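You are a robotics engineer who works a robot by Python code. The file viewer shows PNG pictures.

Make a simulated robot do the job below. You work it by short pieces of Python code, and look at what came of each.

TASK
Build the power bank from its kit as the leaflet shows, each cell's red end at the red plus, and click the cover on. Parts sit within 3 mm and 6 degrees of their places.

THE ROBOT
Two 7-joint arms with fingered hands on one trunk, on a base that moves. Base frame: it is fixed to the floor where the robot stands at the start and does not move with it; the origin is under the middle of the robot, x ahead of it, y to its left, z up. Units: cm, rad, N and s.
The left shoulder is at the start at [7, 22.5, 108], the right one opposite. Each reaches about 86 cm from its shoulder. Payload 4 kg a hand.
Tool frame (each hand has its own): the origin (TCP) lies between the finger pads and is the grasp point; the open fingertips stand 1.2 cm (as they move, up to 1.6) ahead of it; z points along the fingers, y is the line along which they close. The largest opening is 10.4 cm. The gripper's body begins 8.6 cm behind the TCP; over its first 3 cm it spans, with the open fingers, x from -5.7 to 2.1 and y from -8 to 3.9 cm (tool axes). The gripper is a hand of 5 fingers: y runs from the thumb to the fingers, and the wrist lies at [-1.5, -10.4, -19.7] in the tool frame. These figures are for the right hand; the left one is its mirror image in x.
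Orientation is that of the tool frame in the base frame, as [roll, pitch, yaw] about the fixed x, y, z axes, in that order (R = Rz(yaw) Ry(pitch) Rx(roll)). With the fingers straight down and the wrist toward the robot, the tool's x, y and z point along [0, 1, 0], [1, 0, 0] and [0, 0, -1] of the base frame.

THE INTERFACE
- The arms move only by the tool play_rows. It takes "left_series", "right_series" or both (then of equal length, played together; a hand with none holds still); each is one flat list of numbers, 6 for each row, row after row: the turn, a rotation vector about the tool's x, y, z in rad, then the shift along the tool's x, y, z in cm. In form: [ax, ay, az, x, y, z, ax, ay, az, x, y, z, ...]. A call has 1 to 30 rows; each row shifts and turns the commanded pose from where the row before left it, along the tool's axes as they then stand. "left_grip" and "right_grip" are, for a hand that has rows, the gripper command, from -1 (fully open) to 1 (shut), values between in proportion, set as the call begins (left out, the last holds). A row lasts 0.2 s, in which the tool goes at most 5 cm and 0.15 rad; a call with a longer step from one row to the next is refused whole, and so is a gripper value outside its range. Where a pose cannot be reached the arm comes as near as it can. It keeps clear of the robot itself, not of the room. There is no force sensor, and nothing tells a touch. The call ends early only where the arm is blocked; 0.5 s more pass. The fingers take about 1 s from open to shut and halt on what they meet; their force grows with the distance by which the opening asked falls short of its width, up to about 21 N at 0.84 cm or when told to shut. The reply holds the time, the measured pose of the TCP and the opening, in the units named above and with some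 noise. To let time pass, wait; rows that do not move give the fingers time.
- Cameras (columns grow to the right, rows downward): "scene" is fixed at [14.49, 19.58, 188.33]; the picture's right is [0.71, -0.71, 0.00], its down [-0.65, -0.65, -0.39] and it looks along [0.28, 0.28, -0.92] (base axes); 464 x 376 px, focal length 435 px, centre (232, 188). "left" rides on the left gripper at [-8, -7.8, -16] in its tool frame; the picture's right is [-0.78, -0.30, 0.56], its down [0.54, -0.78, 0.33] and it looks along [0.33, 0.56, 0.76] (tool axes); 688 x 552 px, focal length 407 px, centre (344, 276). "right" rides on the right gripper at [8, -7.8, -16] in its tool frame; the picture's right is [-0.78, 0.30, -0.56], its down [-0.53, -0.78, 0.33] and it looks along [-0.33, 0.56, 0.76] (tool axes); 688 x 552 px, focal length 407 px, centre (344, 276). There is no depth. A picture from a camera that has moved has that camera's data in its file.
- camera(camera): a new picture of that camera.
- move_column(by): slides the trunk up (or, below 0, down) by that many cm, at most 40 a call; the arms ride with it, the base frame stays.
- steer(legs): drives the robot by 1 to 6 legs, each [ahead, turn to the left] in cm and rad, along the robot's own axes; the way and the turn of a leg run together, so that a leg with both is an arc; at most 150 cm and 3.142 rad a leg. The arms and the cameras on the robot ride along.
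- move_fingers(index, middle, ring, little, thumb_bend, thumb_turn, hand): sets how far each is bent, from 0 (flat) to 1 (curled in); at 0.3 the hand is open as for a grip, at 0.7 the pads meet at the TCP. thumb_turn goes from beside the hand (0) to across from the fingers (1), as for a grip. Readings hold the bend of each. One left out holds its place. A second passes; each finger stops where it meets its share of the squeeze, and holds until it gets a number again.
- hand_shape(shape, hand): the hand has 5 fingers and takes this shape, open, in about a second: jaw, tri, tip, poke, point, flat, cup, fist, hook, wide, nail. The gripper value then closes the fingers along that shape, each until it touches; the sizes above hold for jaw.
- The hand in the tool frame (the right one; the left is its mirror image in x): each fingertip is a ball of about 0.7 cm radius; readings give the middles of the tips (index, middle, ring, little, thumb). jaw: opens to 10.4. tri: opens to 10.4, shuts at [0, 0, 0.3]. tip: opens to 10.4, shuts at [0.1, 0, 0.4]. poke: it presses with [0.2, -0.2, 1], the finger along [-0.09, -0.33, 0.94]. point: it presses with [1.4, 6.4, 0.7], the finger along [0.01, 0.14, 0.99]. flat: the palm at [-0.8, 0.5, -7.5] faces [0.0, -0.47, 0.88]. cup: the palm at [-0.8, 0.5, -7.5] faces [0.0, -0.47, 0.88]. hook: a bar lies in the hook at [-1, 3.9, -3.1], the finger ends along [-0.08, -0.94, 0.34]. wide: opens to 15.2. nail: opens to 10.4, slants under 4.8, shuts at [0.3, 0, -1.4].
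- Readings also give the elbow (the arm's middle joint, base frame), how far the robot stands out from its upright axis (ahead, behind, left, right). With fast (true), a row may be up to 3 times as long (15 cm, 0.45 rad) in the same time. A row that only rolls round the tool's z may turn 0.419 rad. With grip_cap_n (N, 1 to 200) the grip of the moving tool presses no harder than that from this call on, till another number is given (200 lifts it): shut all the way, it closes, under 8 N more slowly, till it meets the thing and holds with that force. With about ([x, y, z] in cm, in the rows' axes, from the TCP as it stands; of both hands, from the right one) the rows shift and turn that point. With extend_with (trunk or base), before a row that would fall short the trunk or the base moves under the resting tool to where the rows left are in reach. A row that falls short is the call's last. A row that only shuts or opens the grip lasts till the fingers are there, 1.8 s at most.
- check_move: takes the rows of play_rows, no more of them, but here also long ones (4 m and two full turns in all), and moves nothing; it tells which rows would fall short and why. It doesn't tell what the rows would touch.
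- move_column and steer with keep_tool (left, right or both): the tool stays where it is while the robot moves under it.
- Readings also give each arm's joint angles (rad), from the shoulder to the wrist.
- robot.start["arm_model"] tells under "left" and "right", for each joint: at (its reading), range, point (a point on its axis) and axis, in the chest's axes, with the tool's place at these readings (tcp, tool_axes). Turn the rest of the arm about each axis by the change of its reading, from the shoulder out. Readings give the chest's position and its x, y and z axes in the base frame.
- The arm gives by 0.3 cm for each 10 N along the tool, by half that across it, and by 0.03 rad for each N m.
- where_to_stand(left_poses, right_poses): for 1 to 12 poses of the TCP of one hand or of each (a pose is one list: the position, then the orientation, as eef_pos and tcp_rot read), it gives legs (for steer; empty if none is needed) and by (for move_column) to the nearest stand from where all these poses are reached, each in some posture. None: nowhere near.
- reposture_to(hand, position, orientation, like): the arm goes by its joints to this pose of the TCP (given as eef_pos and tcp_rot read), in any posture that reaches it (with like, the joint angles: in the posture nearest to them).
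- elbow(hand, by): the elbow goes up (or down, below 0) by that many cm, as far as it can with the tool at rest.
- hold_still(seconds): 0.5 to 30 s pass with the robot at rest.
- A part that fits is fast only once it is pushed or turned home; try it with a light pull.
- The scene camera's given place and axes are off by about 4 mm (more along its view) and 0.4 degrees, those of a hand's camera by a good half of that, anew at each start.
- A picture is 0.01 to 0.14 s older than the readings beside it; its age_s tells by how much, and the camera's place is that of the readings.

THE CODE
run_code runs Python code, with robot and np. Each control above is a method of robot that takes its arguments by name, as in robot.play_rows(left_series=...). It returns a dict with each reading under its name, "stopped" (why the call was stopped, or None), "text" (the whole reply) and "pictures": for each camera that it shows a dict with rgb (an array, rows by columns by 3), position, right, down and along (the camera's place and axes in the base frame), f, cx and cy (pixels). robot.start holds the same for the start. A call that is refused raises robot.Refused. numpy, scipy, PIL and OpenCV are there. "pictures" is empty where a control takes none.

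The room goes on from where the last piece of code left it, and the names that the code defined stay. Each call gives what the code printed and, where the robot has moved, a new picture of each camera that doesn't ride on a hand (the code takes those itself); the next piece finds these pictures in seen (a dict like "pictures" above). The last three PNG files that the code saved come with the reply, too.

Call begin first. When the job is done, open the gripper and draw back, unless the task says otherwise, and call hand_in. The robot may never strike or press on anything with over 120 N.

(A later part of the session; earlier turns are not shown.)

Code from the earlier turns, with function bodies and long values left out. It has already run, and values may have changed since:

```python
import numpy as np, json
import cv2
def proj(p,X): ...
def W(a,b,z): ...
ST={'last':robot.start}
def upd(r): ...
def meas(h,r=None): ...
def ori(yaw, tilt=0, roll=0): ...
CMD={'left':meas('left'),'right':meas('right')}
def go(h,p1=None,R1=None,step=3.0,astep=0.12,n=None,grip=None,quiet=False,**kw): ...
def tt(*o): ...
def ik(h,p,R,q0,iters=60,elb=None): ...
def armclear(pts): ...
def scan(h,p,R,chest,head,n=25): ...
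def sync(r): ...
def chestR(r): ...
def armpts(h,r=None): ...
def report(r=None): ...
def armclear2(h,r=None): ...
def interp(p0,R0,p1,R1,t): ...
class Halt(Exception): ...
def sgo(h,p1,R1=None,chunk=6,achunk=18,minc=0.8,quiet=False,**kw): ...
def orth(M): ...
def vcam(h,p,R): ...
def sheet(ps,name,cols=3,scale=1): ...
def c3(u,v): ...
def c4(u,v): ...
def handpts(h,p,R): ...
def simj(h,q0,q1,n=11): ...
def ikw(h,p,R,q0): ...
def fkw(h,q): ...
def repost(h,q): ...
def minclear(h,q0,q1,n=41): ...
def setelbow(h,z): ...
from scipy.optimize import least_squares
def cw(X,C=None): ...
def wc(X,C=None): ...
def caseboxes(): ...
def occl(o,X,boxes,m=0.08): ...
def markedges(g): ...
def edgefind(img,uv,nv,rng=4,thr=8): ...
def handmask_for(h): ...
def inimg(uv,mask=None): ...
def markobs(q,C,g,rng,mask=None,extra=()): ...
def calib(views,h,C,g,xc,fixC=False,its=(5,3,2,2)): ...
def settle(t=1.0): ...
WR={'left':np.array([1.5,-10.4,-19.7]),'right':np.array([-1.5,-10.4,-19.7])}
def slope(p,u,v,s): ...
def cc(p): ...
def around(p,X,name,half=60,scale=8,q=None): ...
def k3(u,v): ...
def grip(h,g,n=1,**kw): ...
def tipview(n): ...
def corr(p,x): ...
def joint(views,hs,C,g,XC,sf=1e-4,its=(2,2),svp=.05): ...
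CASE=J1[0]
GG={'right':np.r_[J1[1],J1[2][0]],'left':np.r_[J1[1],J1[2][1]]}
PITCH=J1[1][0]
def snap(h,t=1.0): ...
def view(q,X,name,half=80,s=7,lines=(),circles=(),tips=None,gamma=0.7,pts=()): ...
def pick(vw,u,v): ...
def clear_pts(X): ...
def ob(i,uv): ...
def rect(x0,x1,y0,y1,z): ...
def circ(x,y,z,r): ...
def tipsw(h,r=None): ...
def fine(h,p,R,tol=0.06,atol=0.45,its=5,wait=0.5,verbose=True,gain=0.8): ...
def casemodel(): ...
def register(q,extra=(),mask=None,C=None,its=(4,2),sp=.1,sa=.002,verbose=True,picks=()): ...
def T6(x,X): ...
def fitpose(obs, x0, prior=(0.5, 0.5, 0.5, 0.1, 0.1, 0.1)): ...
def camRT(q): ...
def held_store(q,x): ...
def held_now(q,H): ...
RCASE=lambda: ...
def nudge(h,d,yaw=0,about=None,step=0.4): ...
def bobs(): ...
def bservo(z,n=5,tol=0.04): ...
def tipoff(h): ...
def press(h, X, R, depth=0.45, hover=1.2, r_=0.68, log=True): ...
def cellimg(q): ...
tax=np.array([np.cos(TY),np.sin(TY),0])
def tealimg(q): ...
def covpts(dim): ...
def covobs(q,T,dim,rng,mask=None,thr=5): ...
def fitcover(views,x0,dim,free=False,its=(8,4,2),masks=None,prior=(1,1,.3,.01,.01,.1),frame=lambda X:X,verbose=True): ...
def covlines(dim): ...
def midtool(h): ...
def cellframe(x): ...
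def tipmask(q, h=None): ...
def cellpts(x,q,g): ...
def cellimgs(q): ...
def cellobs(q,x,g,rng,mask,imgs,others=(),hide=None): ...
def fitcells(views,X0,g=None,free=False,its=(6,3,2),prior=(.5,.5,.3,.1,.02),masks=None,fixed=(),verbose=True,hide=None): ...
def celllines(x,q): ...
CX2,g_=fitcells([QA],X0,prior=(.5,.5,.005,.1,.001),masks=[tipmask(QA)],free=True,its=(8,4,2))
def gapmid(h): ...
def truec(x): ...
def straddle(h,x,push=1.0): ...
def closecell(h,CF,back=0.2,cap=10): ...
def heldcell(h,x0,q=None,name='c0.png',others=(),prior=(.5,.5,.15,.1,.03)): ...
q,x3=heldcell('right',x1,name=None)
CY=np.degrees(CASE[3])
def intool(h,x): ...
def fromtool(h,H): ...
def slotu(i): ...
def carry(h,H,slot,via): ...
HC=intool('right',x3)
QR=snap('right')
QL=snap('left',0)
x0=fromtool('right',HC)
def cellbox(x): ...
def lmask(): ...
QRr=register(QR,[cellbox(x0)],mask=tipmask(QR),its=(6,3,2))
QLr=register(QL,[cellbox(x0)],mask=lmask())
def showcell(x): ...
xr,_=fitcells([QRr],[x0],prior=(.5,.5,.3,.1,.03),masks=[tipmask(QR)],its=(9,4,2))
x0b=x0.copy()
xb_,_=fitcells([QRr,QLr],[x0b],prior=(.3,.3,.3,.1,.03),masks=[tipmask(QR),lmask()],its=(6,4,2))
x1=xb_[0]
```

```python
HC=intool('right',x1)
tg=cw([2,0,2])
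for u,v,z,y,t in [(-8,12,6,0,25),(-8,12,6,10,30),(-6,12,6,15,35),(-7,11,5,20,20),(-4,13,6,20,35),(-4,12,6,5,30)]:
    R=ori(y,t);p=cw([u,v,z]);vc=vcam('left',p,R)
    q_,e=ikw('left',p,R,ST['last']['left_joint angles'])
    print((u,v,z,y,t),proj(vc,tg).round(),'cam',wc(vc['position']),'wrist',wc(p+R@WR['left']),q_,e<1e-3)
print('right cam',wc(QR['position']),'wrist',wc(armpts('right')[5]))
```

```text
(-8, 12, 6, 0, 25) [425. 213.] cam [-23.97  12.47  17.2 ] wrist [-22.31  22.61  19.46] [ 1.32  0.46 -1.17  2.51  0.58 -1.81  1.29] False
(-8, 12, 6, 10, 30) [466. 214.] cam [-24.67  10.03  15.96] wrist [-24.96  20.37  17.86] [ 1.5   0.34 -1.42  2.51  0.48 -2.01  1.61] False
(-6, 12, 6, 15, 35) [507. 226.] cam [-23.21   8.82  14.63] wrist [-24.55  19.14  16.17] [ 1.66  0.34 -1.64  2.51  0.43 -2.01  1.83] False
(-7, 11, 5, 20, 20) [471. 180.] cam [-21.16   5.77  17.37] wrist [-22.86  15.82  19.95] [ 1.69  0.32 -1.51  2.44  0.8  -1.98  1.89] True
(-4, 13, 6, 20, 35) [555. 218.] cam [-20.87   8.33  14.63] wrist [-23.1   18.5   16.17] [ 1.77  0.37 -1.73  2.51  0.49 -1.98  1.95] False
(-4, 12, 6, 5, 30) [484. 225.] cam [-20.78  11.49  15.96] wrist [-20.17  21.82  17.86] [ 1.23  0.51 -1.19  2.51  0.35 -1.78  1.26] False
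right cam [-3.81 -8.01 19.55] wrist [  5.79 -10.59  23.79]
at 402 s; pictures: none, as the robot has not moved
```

```python
for u,v,z,y,t in [(-2,12,5,-20,15),(-2,12,5,-5,15),(0,12,5,5,15),(-2,11,4.5,10,10),(0,13,6,-5,25)]:
    R=ori(y,t);p=cw([u,v,z]);vc=vcam('left',p,R)
    q_,e=ikw('left',p,R,[1.5,.5,-1.3,2.2,1.1,-1.7,1.])
    print((u,v,z,y,t),proj(vc,tg).round(),'cam',wc(vc['position']),'wrist',wc(p+R@WR['left']),q_,e<1e-3)
sgo('left',cw([-1,13,6]),ori(-25,18),chunk=5,quiet=True)
sgo('left',cw([-1,11.5,5]),ori(5,12),chunk=5)
QL=snap('left');QR=snap('right',0)
QRr=register(QR,[cellbox(x1)],mask=tipmask(QR),its=(6,3,2));QLr=register(QL,[cellbox(x1)],mask=lmask(),its=(6,3,2))
xb_,_=fitcells([QRr,QLr],[x1],prior=(.3,.3,.3,.1,.03),masks=[tipmask(QR),lmask()],its=(5,3,2));x1=xb_[0];showcell(x1)
view(QLr,x1[:3],'c1.png',110,5,lines=celllines(x1,QLr)+[(cw(l),(0,255,255)) for l in casemodel()],tips='right');
```

```text
(-2, 12, 5, -20, 15) [400. 204.] cam [-15.51  16.21  18.44] wrist [-10.2   24.82  21.34] [ 1.35  0.76 -1.14  2.31  1.   -1.22  0.81] True
(-2, 12, 5, -5, 15) [443. 189.] cam [-16.14  12.57  18.44] wrist [-13.24  22.26  21.34] [ 1.41  0.66 -1.21  2.35  0.83 -1.47  1.14] True
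(0, 12, 5, 5, 15) [501. 190.] cam [-14.03  10.11  18.44] wrist [-12.85  20.15  21.34] [ 1.45  0.6  -1.26  2.3   0.77 -1.6   1.27] True
(-2, 11, 4.5, 10, 10) [470. 181.] cam [-14.68   7.44  18.9 ] wrist [-14.14  17.45  22.09] [ 1.49  0.49 -1.28  2.27  0.85 -1.74  1.4 ] True
(0, 13, 6, -5, 25) [499. 211.] cam [-15.87  14.86  17.2 ] wrist [-13.33  24.82  19.46] [ 1.35  0.77 -1.21  2.41  0.64 -1.34  1.14] True
left t 407.1 stop None pos [45.26 33.54 85.4 ] abz [53.28 18.28 85.4 ] rpy [168.28  -0.06  95.17] w 3.11 elbow [40.02 53.17 95.34] err [ 0.12 -0.02  0.05] [0.03 0.28 0.17]
   clear [11.77 29.5   8.91] q [ 1.5   0.56 -1.29  2.28  0.85 -1.61  1.31]
reg right 180 rms 0.39 shift px [2.37 3.35] x [-0.11 -0.12  0.04] [ 1.13 -0.38  1.71]
reg left 155 rms 0.35 shift px [ 0.5  -0.71] x [-0.03  0.04  0.01] [1.39 0.17 1.8 ]
g [-3.22  3.22  2.01  0.91] n [[37], [38]] rms 0.67 sd [0.01 0.01 0.01 0.01 0.01]
cell in case [4.13 0.07 3.12] yaw -1.27 pitch 0.45
at 408 s; pictures: scene, c1.png
```

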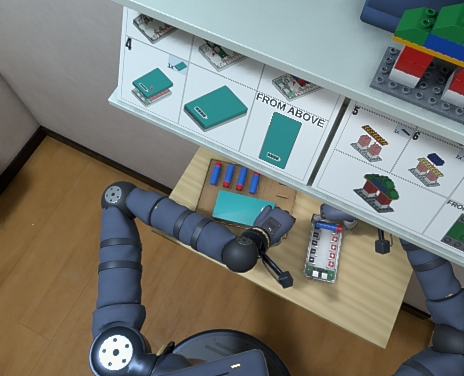

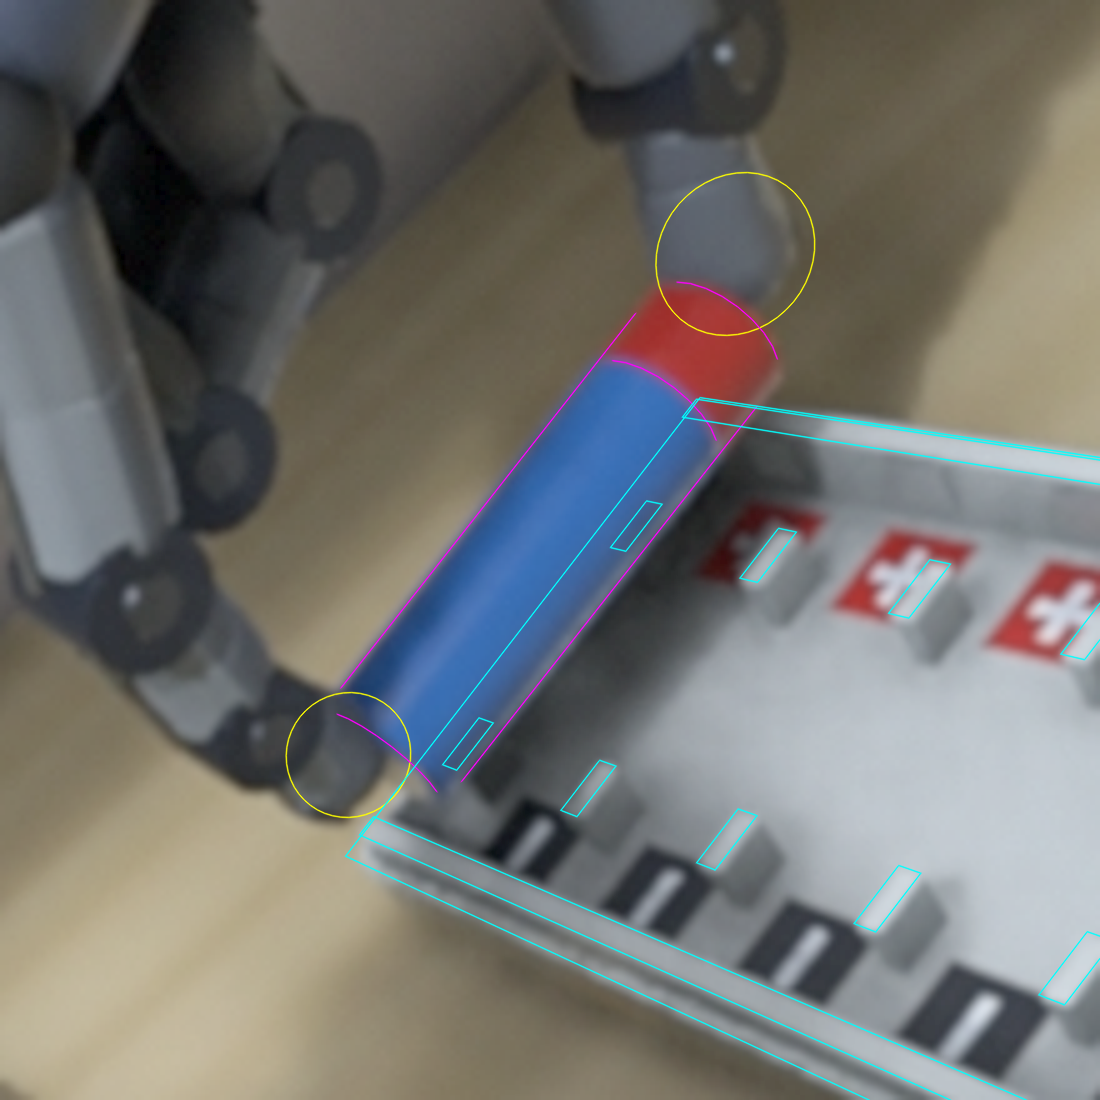

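```python
OTHER={'left':'right','right':'left'}
def omask(h): return lmask() if h=='left' else lmask()[:,::-1]
PLACED=[]
def cobs(h,its=(4,2),show=False):
    global HC
    qa=snap(h,.6);qb=snap(OTHER[h],0);x0=fromtool(h,HC);ex=[cellbox(x0)]+[cellbox(x) for x in PLACED]
    qa=register(qa,ex,mask=tipmask(qa),its=(6,3,2),verbose=show);qb=register(qb,ex,mask=omask(OTHER[h]),its=(4,2),verbose=show)
    X,_=fitcells([qa,qb],[x0],prior=(.3,.3,.3,.05,.03),masks=[tipmask(qa),omask(OTHER[h])],its=its,fixed=PLACED,verbose=show);x=X[0]
    HC=intool(h,x);c=wc(x[:3]);yaw=(np.degrees(x[3])-CY+90+180)%360-180
    print('cell',c,'yaw %.2f pitch %.2f'%(yaw,np.degrees(x[4])),'in tool',HC[0],'w',ST['last'][h+'_width'])
    ST['cq']=(qa,qb,x)
    if ST['last'][h+'_width']<5.4: raise Halt('lost')
    return c,yaw,x
def cservo(h,slot,z,n=5,tv=.035,vt=.04):
    for i in range(n+1):
        c,yaw,x=cobs(h);e=np.array([slotu(slot),vt,z])-c
        if (abs(e[0])<.06 and abs(e[1])<tv and abs(e[2])<.1 and abs(yaw)<.7) or i==n: break
        nudge(h,e*np.where(np.abs(e)>.3,1,.8),-yaw*.8 if abs(yaw)>.5 else 0,step=.3)
    return c
def cshow():
    qa,qb,x=ST['cq']
    for i,q in enumerate((qa,qb)): view(q,x[:3],f'c{i}.png',100,5,lines=celllines(x,q)+[(cw(l),(0,255,255)) for l in casemodel()])
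HC=intool('right',x1)
cservo('right',5,2.4);cshow()
```

```text
cell [4.13 0.07 3.12] yaw -1.35 pitch 0.31 in tool [-0.    0.24  0.83] w 6.01
cell [ 4.4  -0.07  2.37] yaw 0.76 pitch 0.52 in tool [0.1  0.01 0.82] w 6.04
cell [4.49 0.05 2.44] yaw 0.29 pitch 0.44 in tool [0.23 0.08 0.95] w 6.04
at 411 s; pictures: scene, c0.png, c1.png
```

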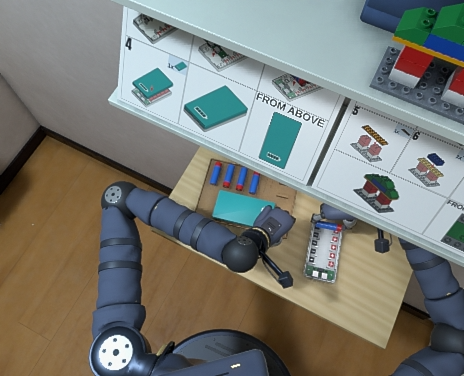

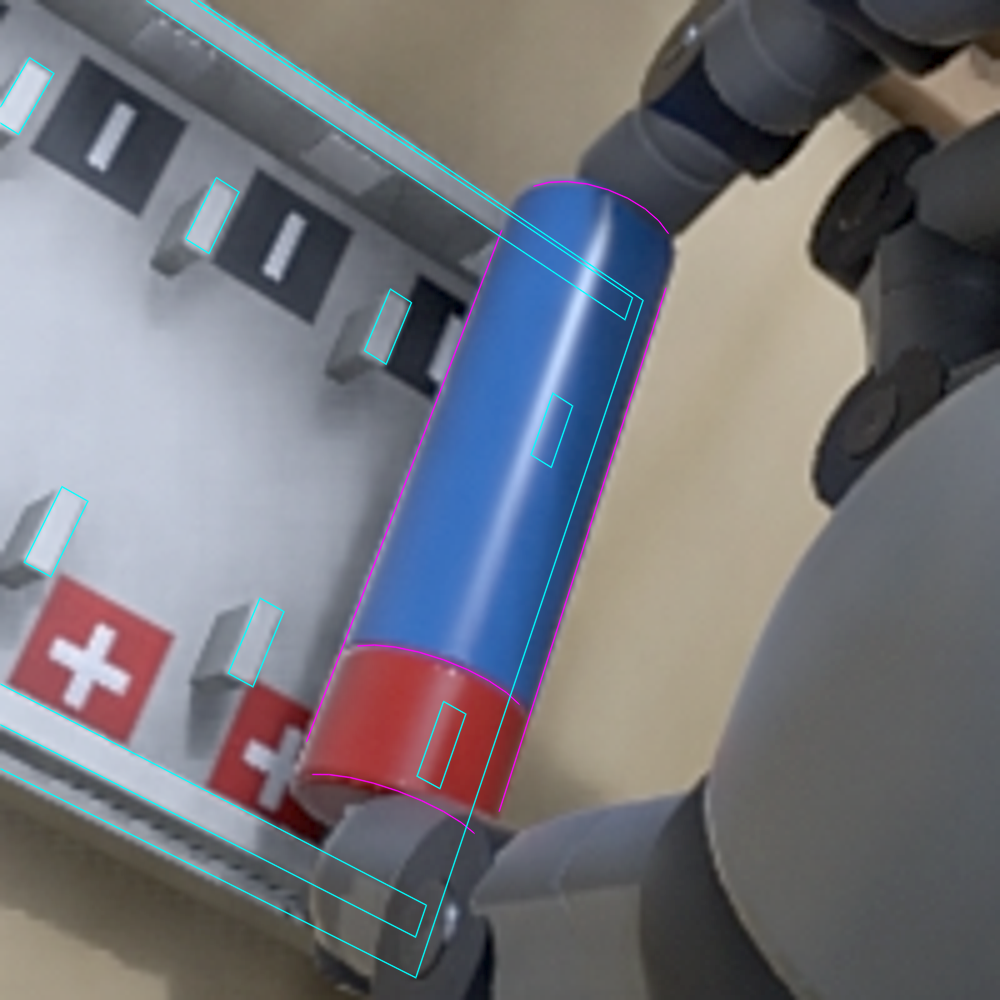

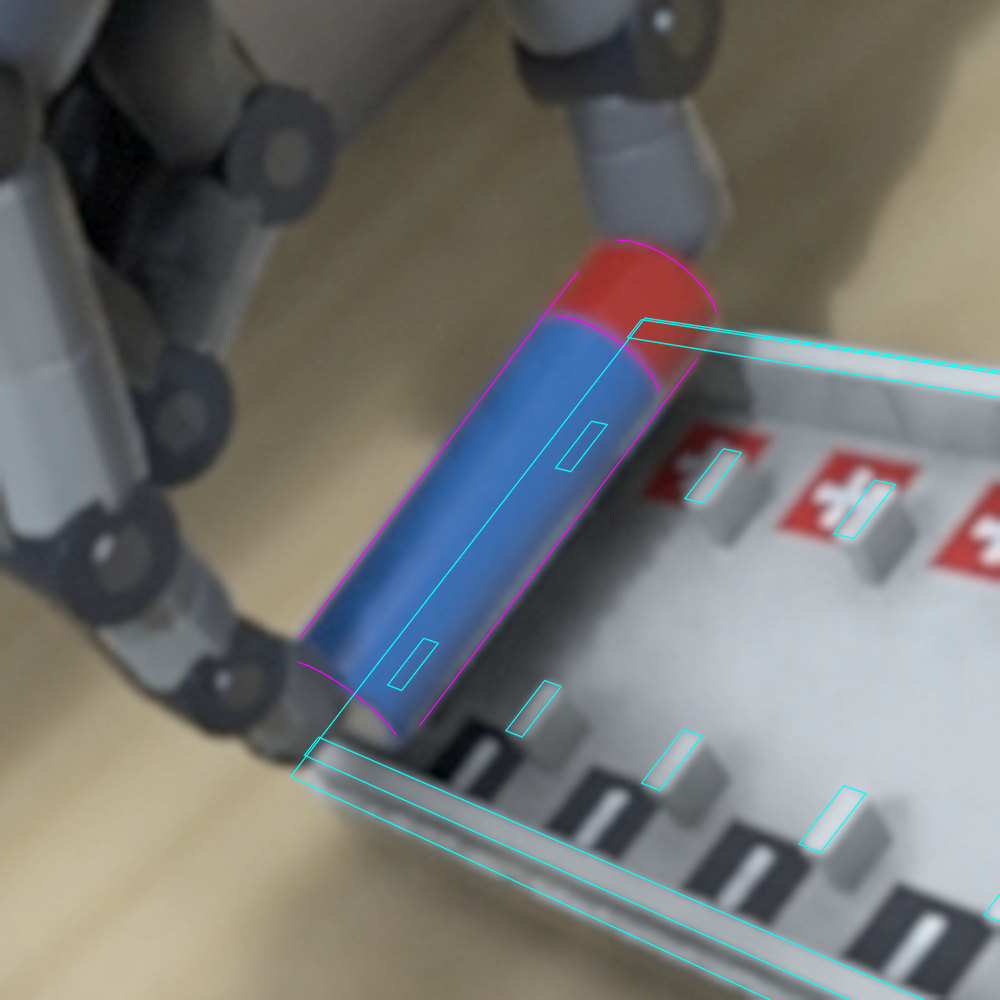

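```python
def cdown(h,slot,zs=(2.15,1.9,1.7,1.52),vt=.04):
    c=wc(ST['cq'][2][:3])
    for z in zs:
        e=np.array([slotu(slot),vt,z])-c;e[:2]=np.clip(e[:2]*.7,-.1,.1);e[2]=max(e[2],-.35)
        nudge(h,e,step=.15);c,yaw,x=cobs(h)
        if abs(np.degrees(x[4]))>2.5 or c[2]-z>.25: print('held up');break
    print('tips',wc(tipsw(h)))
cdown('right',5);cshow()
```

```text
cell [4.36 0.12 2.06] yaw -0.41 pitch 0.63 in tool [0.23 0.16 0.99] w 6.04
cell [4.38 0.11 1.93] yaw -0.48 pitch 0.58 in tool [0.2  0.1  0.82] w 6.04
cell [4.47 0.06 1.67] yaw -0.13 pitch 0.31 in tool [0.28 0.15 0.93] w 6.03
cell [4.48 0.06 1.62] yaw -0.05 pitch 0.06 in tool [0.15 0.07 0.97] w 6.07
tips [[ 4.52  3.75  2.27]
 [ 4.61 -3.76  2.31]]
at 416 s; pictures: scene, c0.png, c1.png
```

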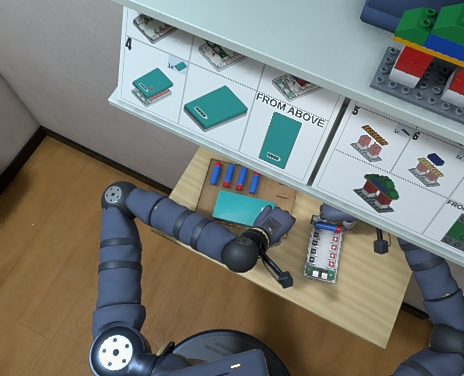

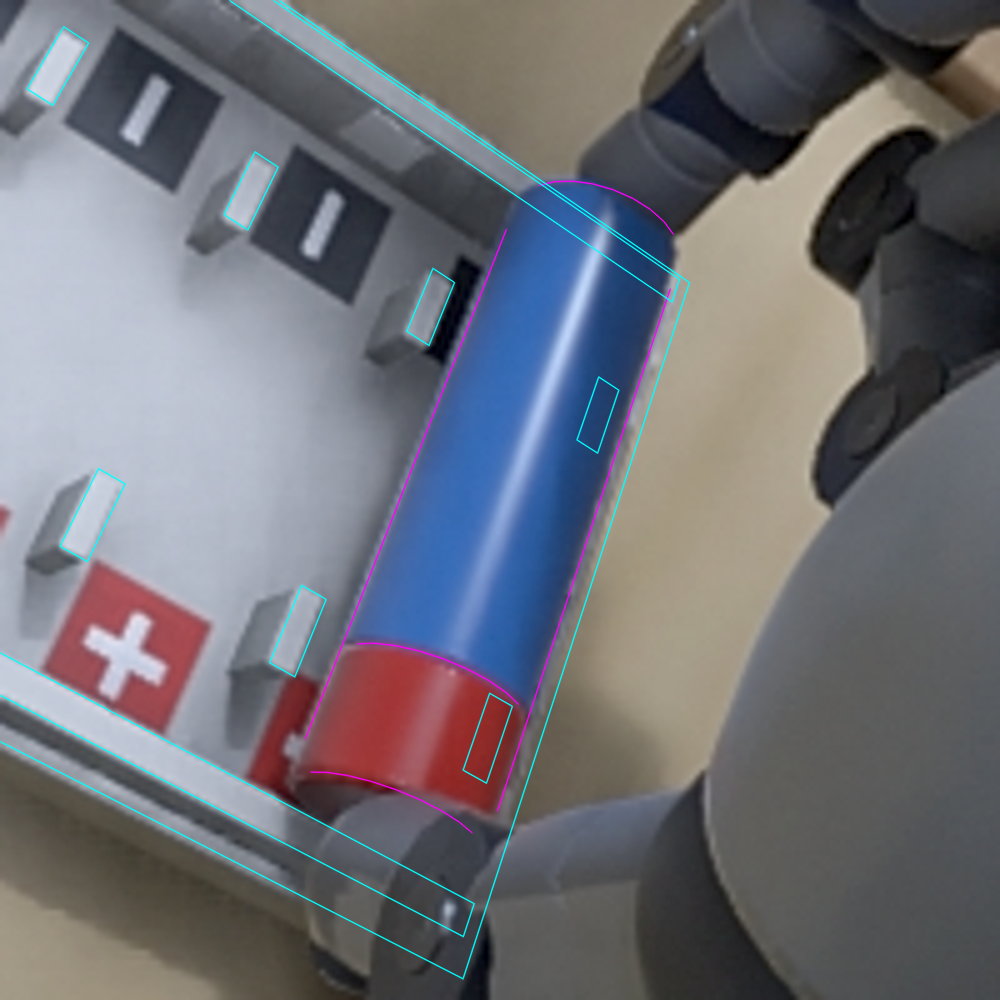

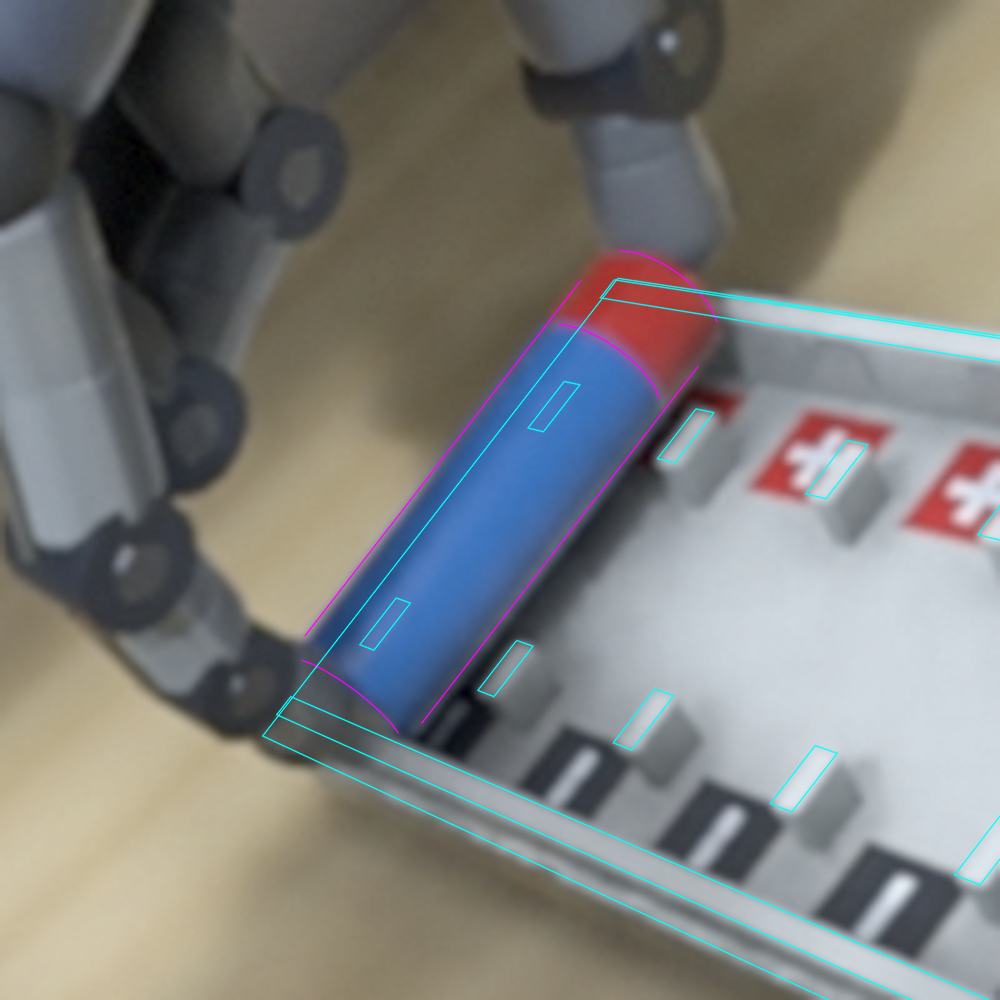

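```python
cdown('right',5,zs=(1.4,))
def release(h,slot):
    r=grip(h,-0.37);r=settle(.8);print('open',r[h+'_width'])
    go(h,CMD[h][0]+[0,0,1.6],step=.5,quiet=True)
    qa=snap(h,.6);qb=snap(OTHER[h],0);x0=np.r_[cw([slotu(slot),.05,.91]),np.radians(CY-90),0];ex=[cellbox(x0)]+[cellbox(x) for x in PLACED]
    qa=register(qa,ex,mask=tipmask(qa),its=(6,3,2));qb=register(qb,ex,mask=omask(OTHER[h]),its=(4,2))
    X,_=fitcells([qa,qb],[x0],prior=(.3,.3,.3,.05,.05),masks=[tipmask(qa),omask(OTHER[h])],its=(6,3,2),fixed=PLACED);showcell(X[0]);ST['cq']=(qa,qb,X[0]);cshow()
    return X[0]
xp=release('right',5)
```

```text
cell [4.45 0.06 1.53] yaw 0.23 pitch 0.38 in tool [0.17 0.28 0.91] w 6.07
tips [[ 4.51  3.55  2.12]
 [ 4.6  -3.85  2.13]]
open 7.3
reg right 176 rms 0.4 shift px [-2.99  4.01] x [ 0.09 -0.13  0.12] [ 3.84  0.2  -3.11]
reg left 136 rms 0.36 shift px [ 2.58 -2.89] x [-0.1   0.13 -0.01] [-0.96 -1.25 -0.75]
g [-3.22  3.22  2.01  0.91] n [[42], [31]] rms 0.6 sd [0.01 0.01 0.01 0.01 0.01]
cell in case [4.45 0.05 1.53] yaw -0.51 pitch 0.55
at 423 s; pictures: scene, c0.png, c1.png
```

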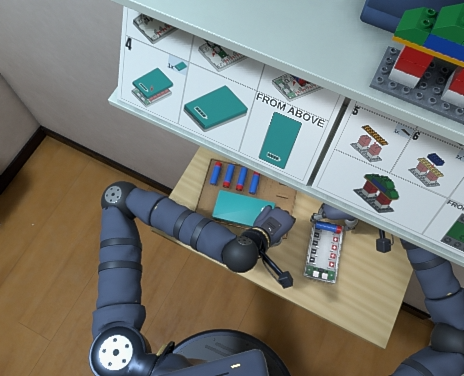

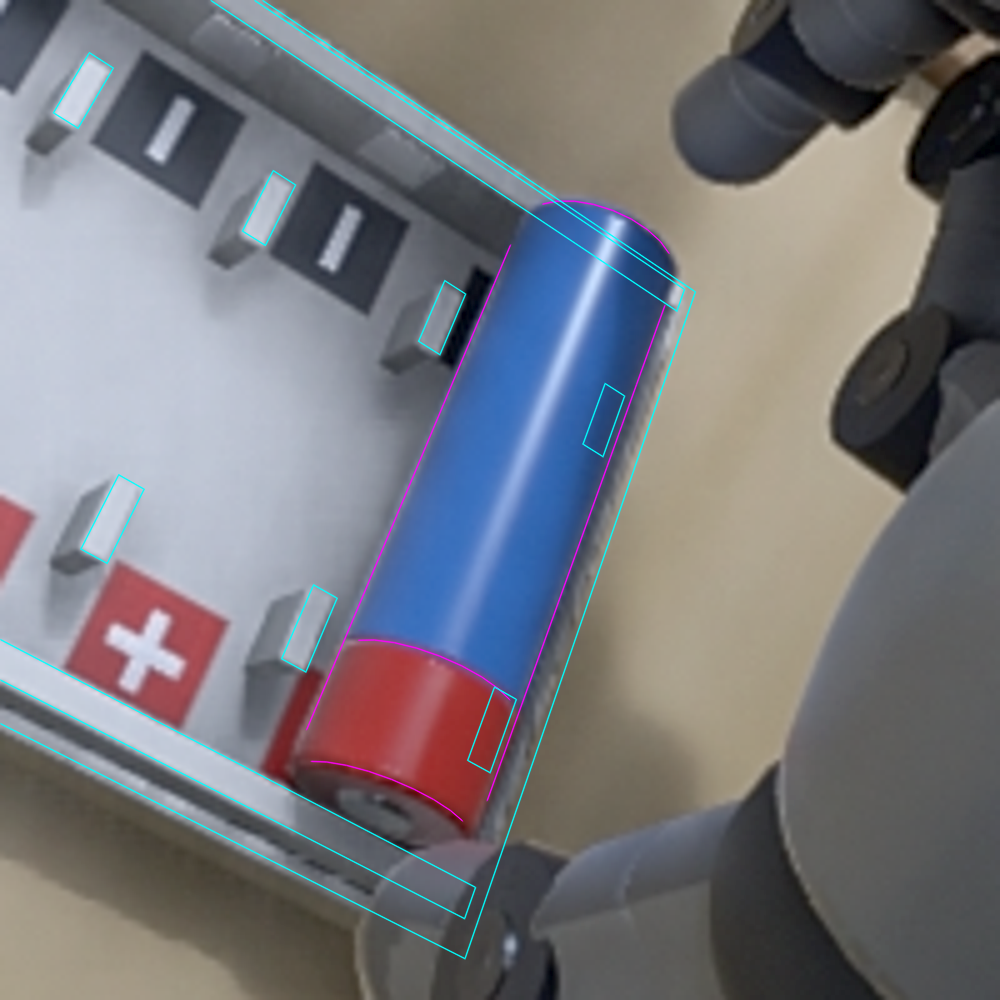

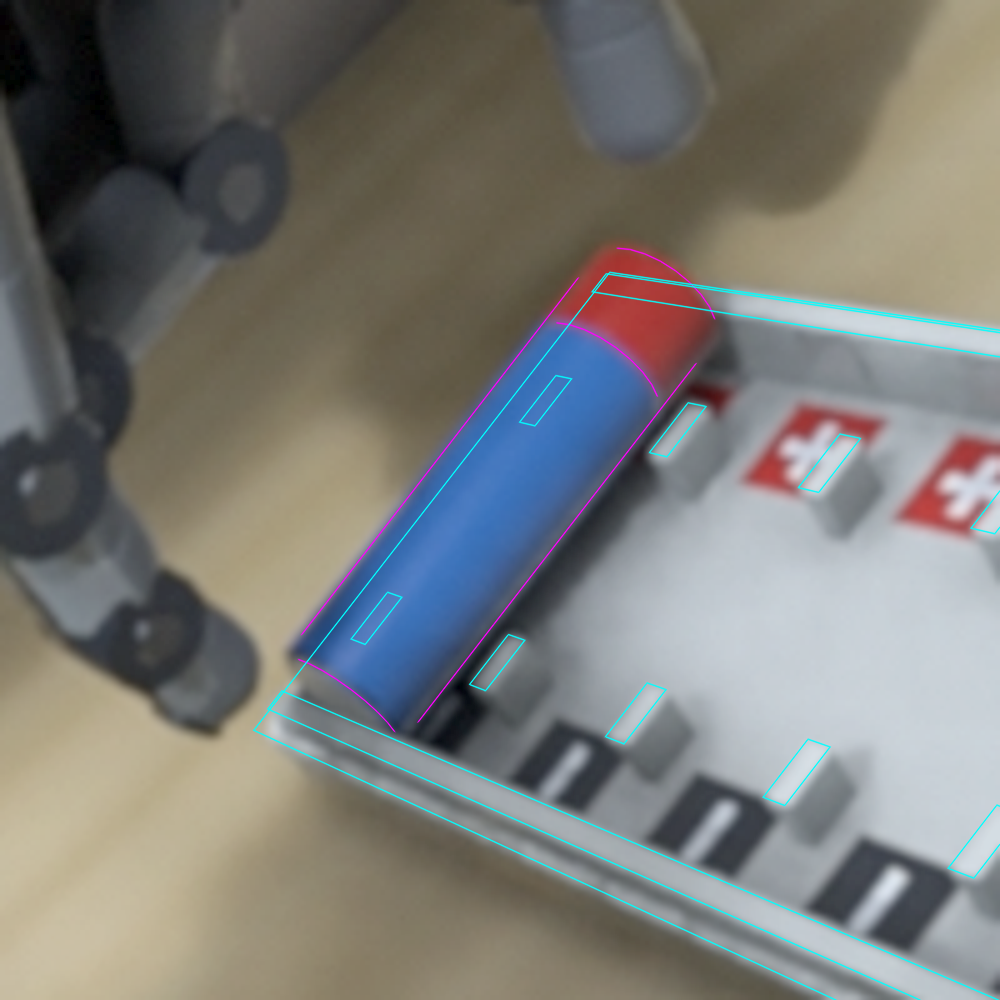

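```python
def locate(qs,masks,extra=(),its=(7,3,2),verbose=True):
    global CASE,CY
    C=CASE.copy();n=len(qs);dv=np.zeros((n,6));sv=np.array([.06]*3+[.0015]*3)
    for rng in its:
        obs=[markobs(corr(q,dv[i]),C,GG[q['h']],rng,masks[i],extra) for i,q in enumerate(qs)]
        def res(z):
            C_=np.r_[z[0],z[1],C[2],z[2]];d=z[3:].reshape(n,6);out=[]
            for i,q in enumerate(qs):
                idx,e,nv=obs[i];rr=((proj(corr(q,d[i]),cw(markedges(GG[q['h']])[0],C_)[idx])-e)*nv).sum(1)/.5;out.append(np.sign(rr)*np.sqrt(np.log1p(rr**2)))
            return np.concatenate(out+[(d/sv).ravel()])
        s=least_squares(res,np.r_[C[0],C[1],C[3],dv.ravel()],x_scale=np.r_[.1,.1,.01,np.tile(sv,n)],max_nfev=15);C=np.r_[s.x[:2],C[2],s.x[2]];dv=s.x[3:].reshape(n,6)
    if verbose: print('case moved',wc(C[:3])[:2],round(np.degrees(C[3]-CASE[3]),2),'n',[len(o[0]) for o in obs],'total',(C-CASE0)[:2],round(np.degrees(C[3]-CASE0[3]),2))
    CASE=C;CY=np.degrees(C[3])
CASE0=CASE.copy()
qa=snap('right',0);qb=snap('left',0)
locate([qa,qb],[tipmask(qa),omask('left')],[cellbox(xp)])
def presscell(h,slot,ztop=2.45,v=0,depth=0.5,yaw=None,tilt=12):
    R=ori(CY+(70 if h=='right' else -70) if yaw is None else yaw,tilt)
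    off=tipoff(h);P=lambda z: cw([slotu(slot),v,z+.66])-R@off
    sgo(h,P(ztop+1.0),R,chunk=5,quiet=True,minc=.3);fine(h,P(ztop+.35),R,its=3,tol=.07,verbose=False)
    for z in np.arange(ztop,1.82-depth-.01,-.2):
        go(h,P(z),R,quiet=True,step=.2);r=settle(.5);t=wc(tipsw(h)[0])-[0,0,.66];print('cmd %.2f'%z,'tip',t,'give %.2f'%(meas(h)[0][2]-P(z)[2]))
    go(h,P(3.3),R,quiet=True,step=.5)
go('right',CMD['right'][0]+[0,0,.6],quiet=True)
upd(robot.hand_shape(shape='poke',hand='right'));settle(1)
presscell('right',5)
def checkcell(h,slot,z=.91):
    qa=snap(h,.6);qb=snap(OTHER[h],0);x0=np.r_[cw([slotu(slot),.05,z]),np.radians(CY-90),0];ex=[cellbox(x0)]+[cellbox(x) for x in PLACED]
    ms=[omask(h),omask(OTHER[h])]
    locate([qa,qb],ms,ex);x0=np.r_[cw([slotu(slot),.05,z]),np.radians(CY-90),0]
    qa=register(qa,ex,mask=ms[0],its=(4,2),verbose=False);qb=register(qb,ex,mask=ms[1],its=(4,2),verbose=False)
    X,_=fitcells([qa,qb],[x0],prior=(.3,.3,.3,.05,.05),masks=ms,its=(6,3,2),fixed=PLACED);showcell(X[0]);ST['cq']=(qa,qb,X[0]);cshow();return X[0]
xp=checkcell('right',5)
```

```text
case moved [-0.02 -0.22] -0.23 n [176, 136] total [ 0.1  -0.19] -0.23
cmd 2.45 tip [ 4.45 -0.09  2.35] give -0.10
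cmd 2.25 tip [ 4.31 -0.17  2.26] give 0.05
cmd 2.05 tip [4.35 0.12 2.29] give 0.20
cmd 1.85 tip [ 4.23 -0.19  2.3 ] give 0.32
cmd 1.65 tip [ 4.27 -0.04  2.13] give 0.43
cmd 1.45 tip [ 4.56 -0.08  1.92] give 0.46
case moved [-0.06 -0.02] -0.08 n [161, 136] total [ 0.07 -0.24] -0.31
g [-3.22  3.22  2.01  0.91] n [[32], [29]] rms 0.62 sd [0.01 0.01 0.01 0.01 0.01]
cell in case [4.45 0.07 1.11] yaw -0.04 pitch 4.52
at 451 s; pictures: scene, c0.png, c1.png
```

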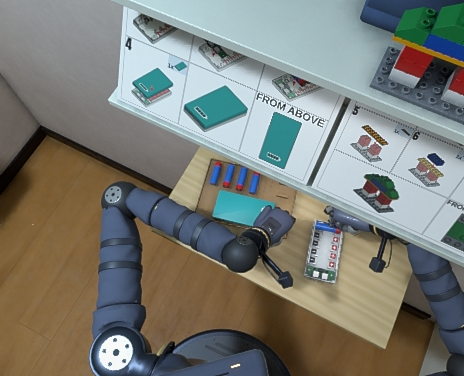

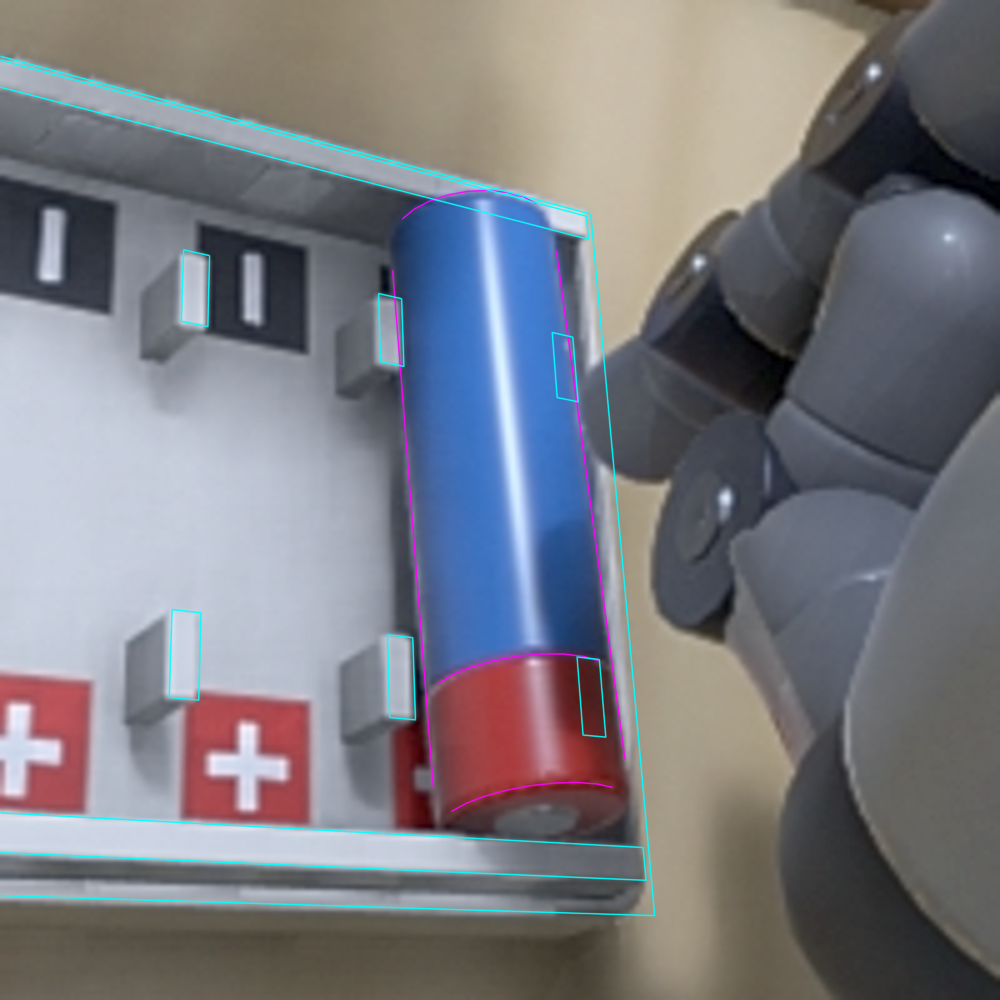

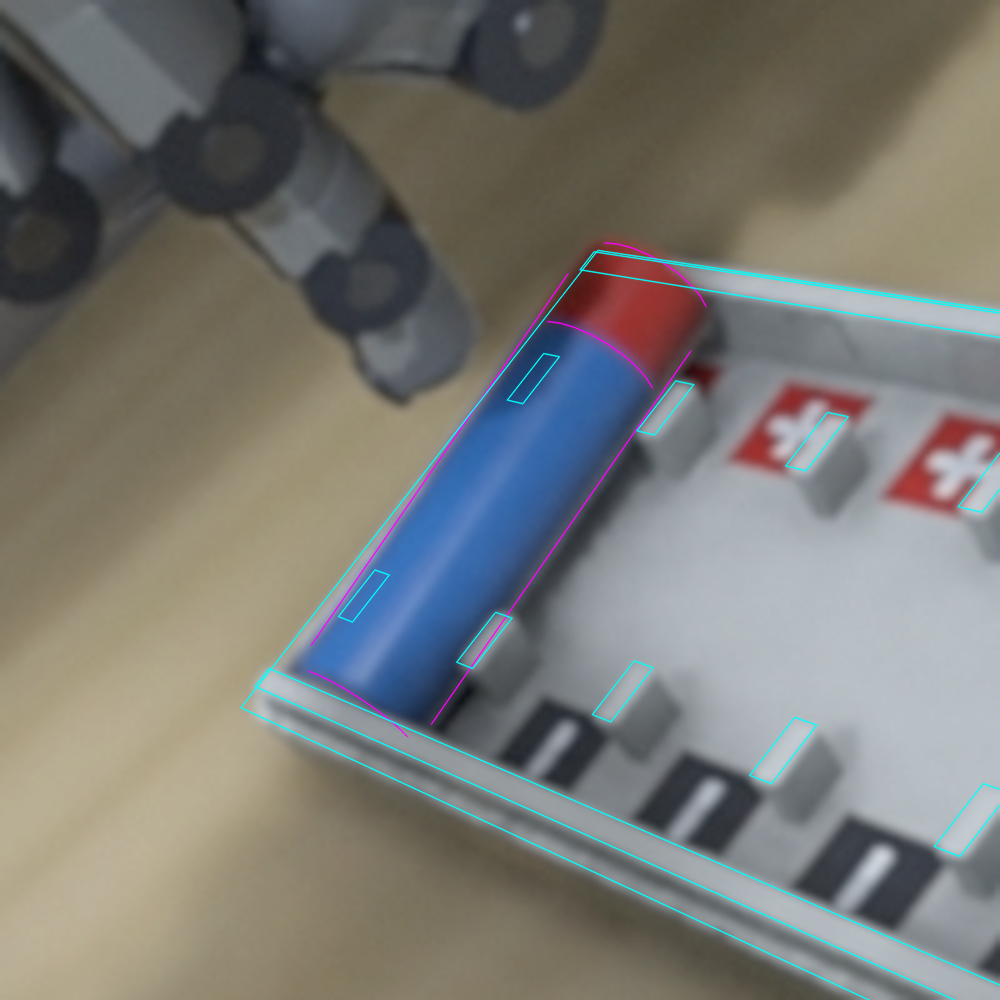

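```python
presscell('right',5,ztop=2.25,v=-1.9,depth=0.6)
xp=checkcell('right',5)
```

```text
cmd 2.25 tip [ 4.38 -1.67  2.27] give 0.01
cmd 2.05 tip [ 4.28 -1.81  2.17] give 0.16
cmd 1.85 tip [ 4.53 -1.78  2.06] give 0.23
cmd 1.65 tip [ 4.43 -1.71  1.87] give 0.31
cmd 1.45 tip [ 4.52 -1.74  1.56] give 0.20
cmd 1.25 tip [ 4.57 -1.81  1.6 ] give 0.39
case moved [0.11 0.05] 0.24 n [156, 136] total [ 0.14 -0.14] -0.07
g [-3.22  3.22  2.01  0.91] n [[36], [28]] rms 0.54 sd [0.01 0.01 0.01 0.01 0.01]
cell in case [4.47 0.07 0.86] yaw 0.16 pitch -0.02
at 466 s; pictures: scene, c0.png, c1.png
```

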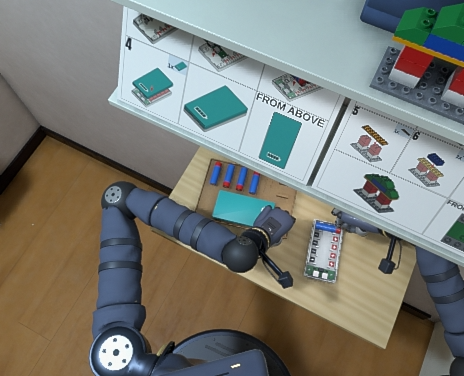

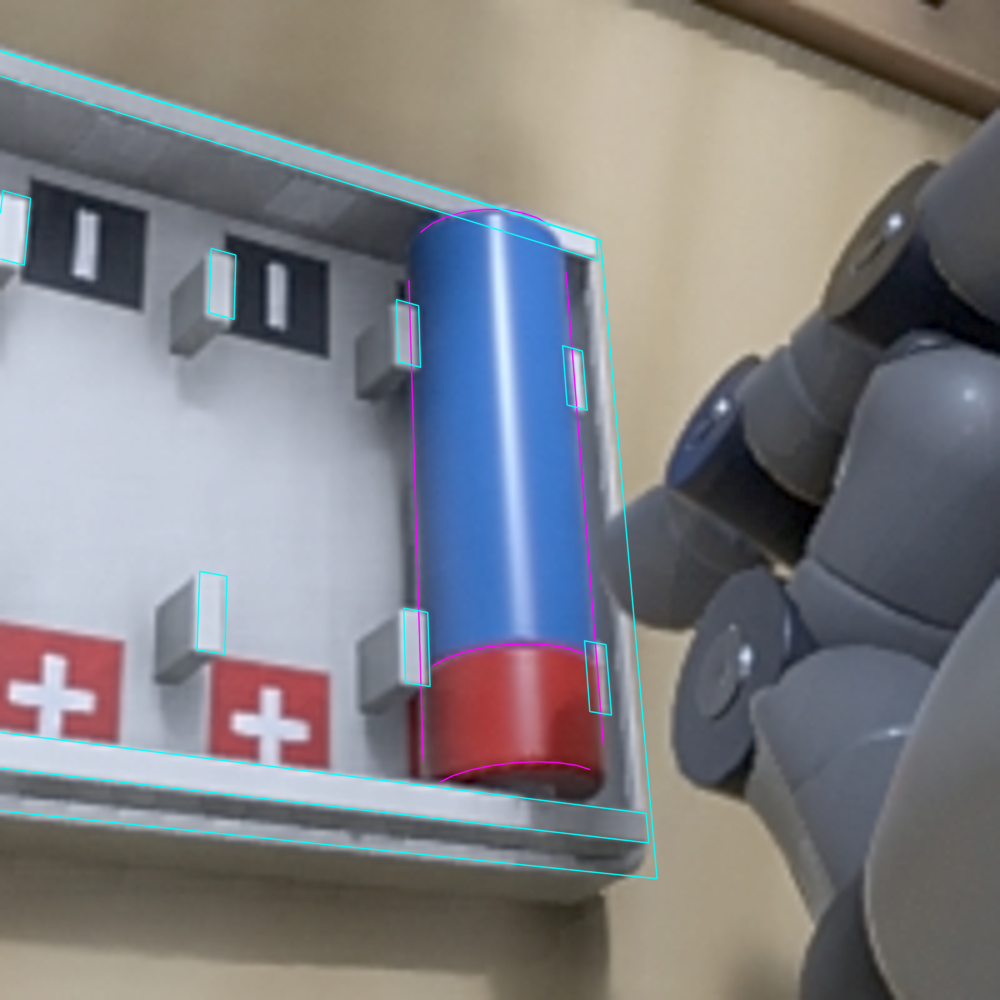

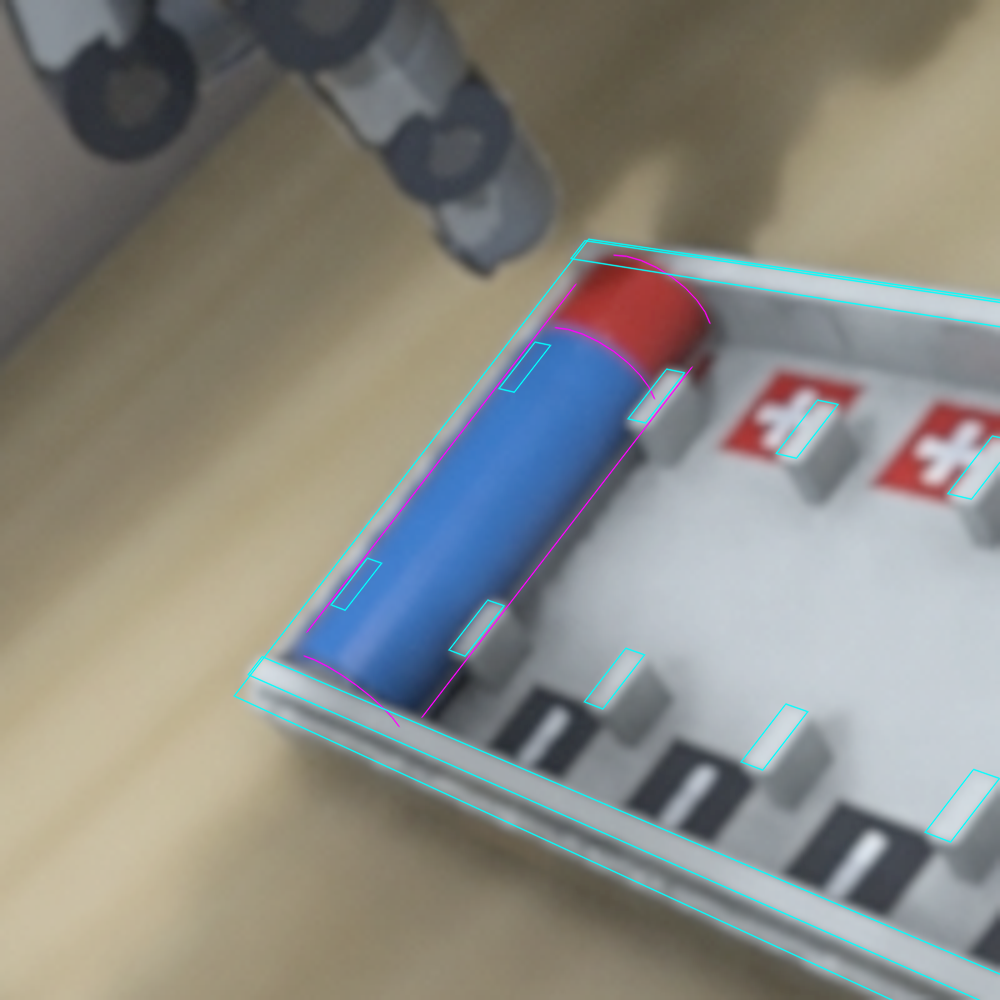

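```python
PLACED=[xp]
def parkleft():
    sgo('left',W(49,30,88.5),ori(-25,18),chunk=6,quiet=True)
    sgo('left',W(46,54,90),ori(-35,20),chunk=6,quiet=True)
def tipopen(h,g=-0.37):
    upd(robot.hand_shape(shape='tip',hand=h));grip(h,g,grip_cap_n=10);r=settle(.7);print('open',r[h+'_width'])
def hovercell(h,k,others):
    CF=cellframe(CX2[k-1]);R=ori(np.degrees(CF[3]))
    sgo(h,cw([0,0,2.6],CF)-R@midtool(h),R,chunk=4,minc=.3)
    q=snap(h)
    X,_=fitcells([q],[CX2[j-1] for j in [k]+others],prior=(.5,.5,.005,.1,.001),masks=[tipmask(q)])
    print('shift from plan',[wc(X[i,:3],cellframe(CX2[j-1]))[:2] for i,j in enumerate([k]+others)],np.degrees(X[0,3]))
    return X[0]
def slidegrab(h,x,push=1.0,others=()):
    CF=straddle(h,x,push);q=snap(h,0)
    x0=x.copy();x0[:3]+=tax*.5*(push>0)
    xc,_=fitcells([q],[x0],prior=(.5,.5,.005,.1,.001),masks=[tipmask(q)],verbose=False);d=wc(truec(xc[0]),CF);print('cell slid',d,np.degrees(xc[0,3]))
    view(q,xc[0,:3],'c0.png',130,4,lines=celllines(xc[0],q),tips=h)
    return CF,xc[0],d
go('right',CMD['right'][0]+[0,0,.5],quiet=True)
parkleft()
sgo('right',W(60,14,84.8),ori(60),chunk=5,minc=.3,quiet=True)
tipopen('right')
sgo('right',W(61,24,84.5),ori(35),chunk=5,minc=.3)
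x=hovercell('right',3,[1,2,4])
CF,xc,d=slidegrab('right',x)
```

```text
open 7.42
right t 481.8 stop None pos [50.72 41.39 84.34] abz [60.86 24.12 84.34] rpy [-179.79   -0.06  125.19] w 7.42 elbow [ 48.3  -10.89  99.38] err [-0.17  0.07 -0.16] [-0.07  0.2   0.19]
   clear [ 2.77 19.04 11.6 ] q [ 1.65  0.17 -1.44  1.62  1.06 -1.49  1.22]
right t 484.3 stop None pos [49.72 51.68 84.23] abz [63.02 34.23 84.23] rpy [-179.85    0.17  121.3 ] w 7.42 elbow [ 46.83   0.36 100.3 ] err [-0.2  -0.11 -0.1 ] [-0.22  0.04  0.28]
   clear [ 2.34 17.17 12.61] q [ 1.68 -0.18 -1.47  1.16  1.04 -1.44  1.19]
g [-3.22  3.22  2.01  0.91] n [[42, 42, 42, 18]] rms 0.31 sd [0.02 0.02 0.   0.01 0.  ]
shift from plan [array([-0.02,  0.04]), array([-0.04,  0.03]), array([-0.03,  0.04]), array([0.  , 0.01])] 211.0994576839339
fine right 2 err [ 0.03 -0.01  0.01] [-0.15  0.02  0.2 ]
fine right 3 err [-0.03 -0.02 -0.19] [-0.15  0.02  0.2 ]
tips [[ 5.14  0.07  0.22]
 [-3.34 -0.01  0.35]] 7.35
cell slid [ 0.57  0.03 -0.  ] 210.96988476472424
at 495 s; pictures: scene, c0.png
```

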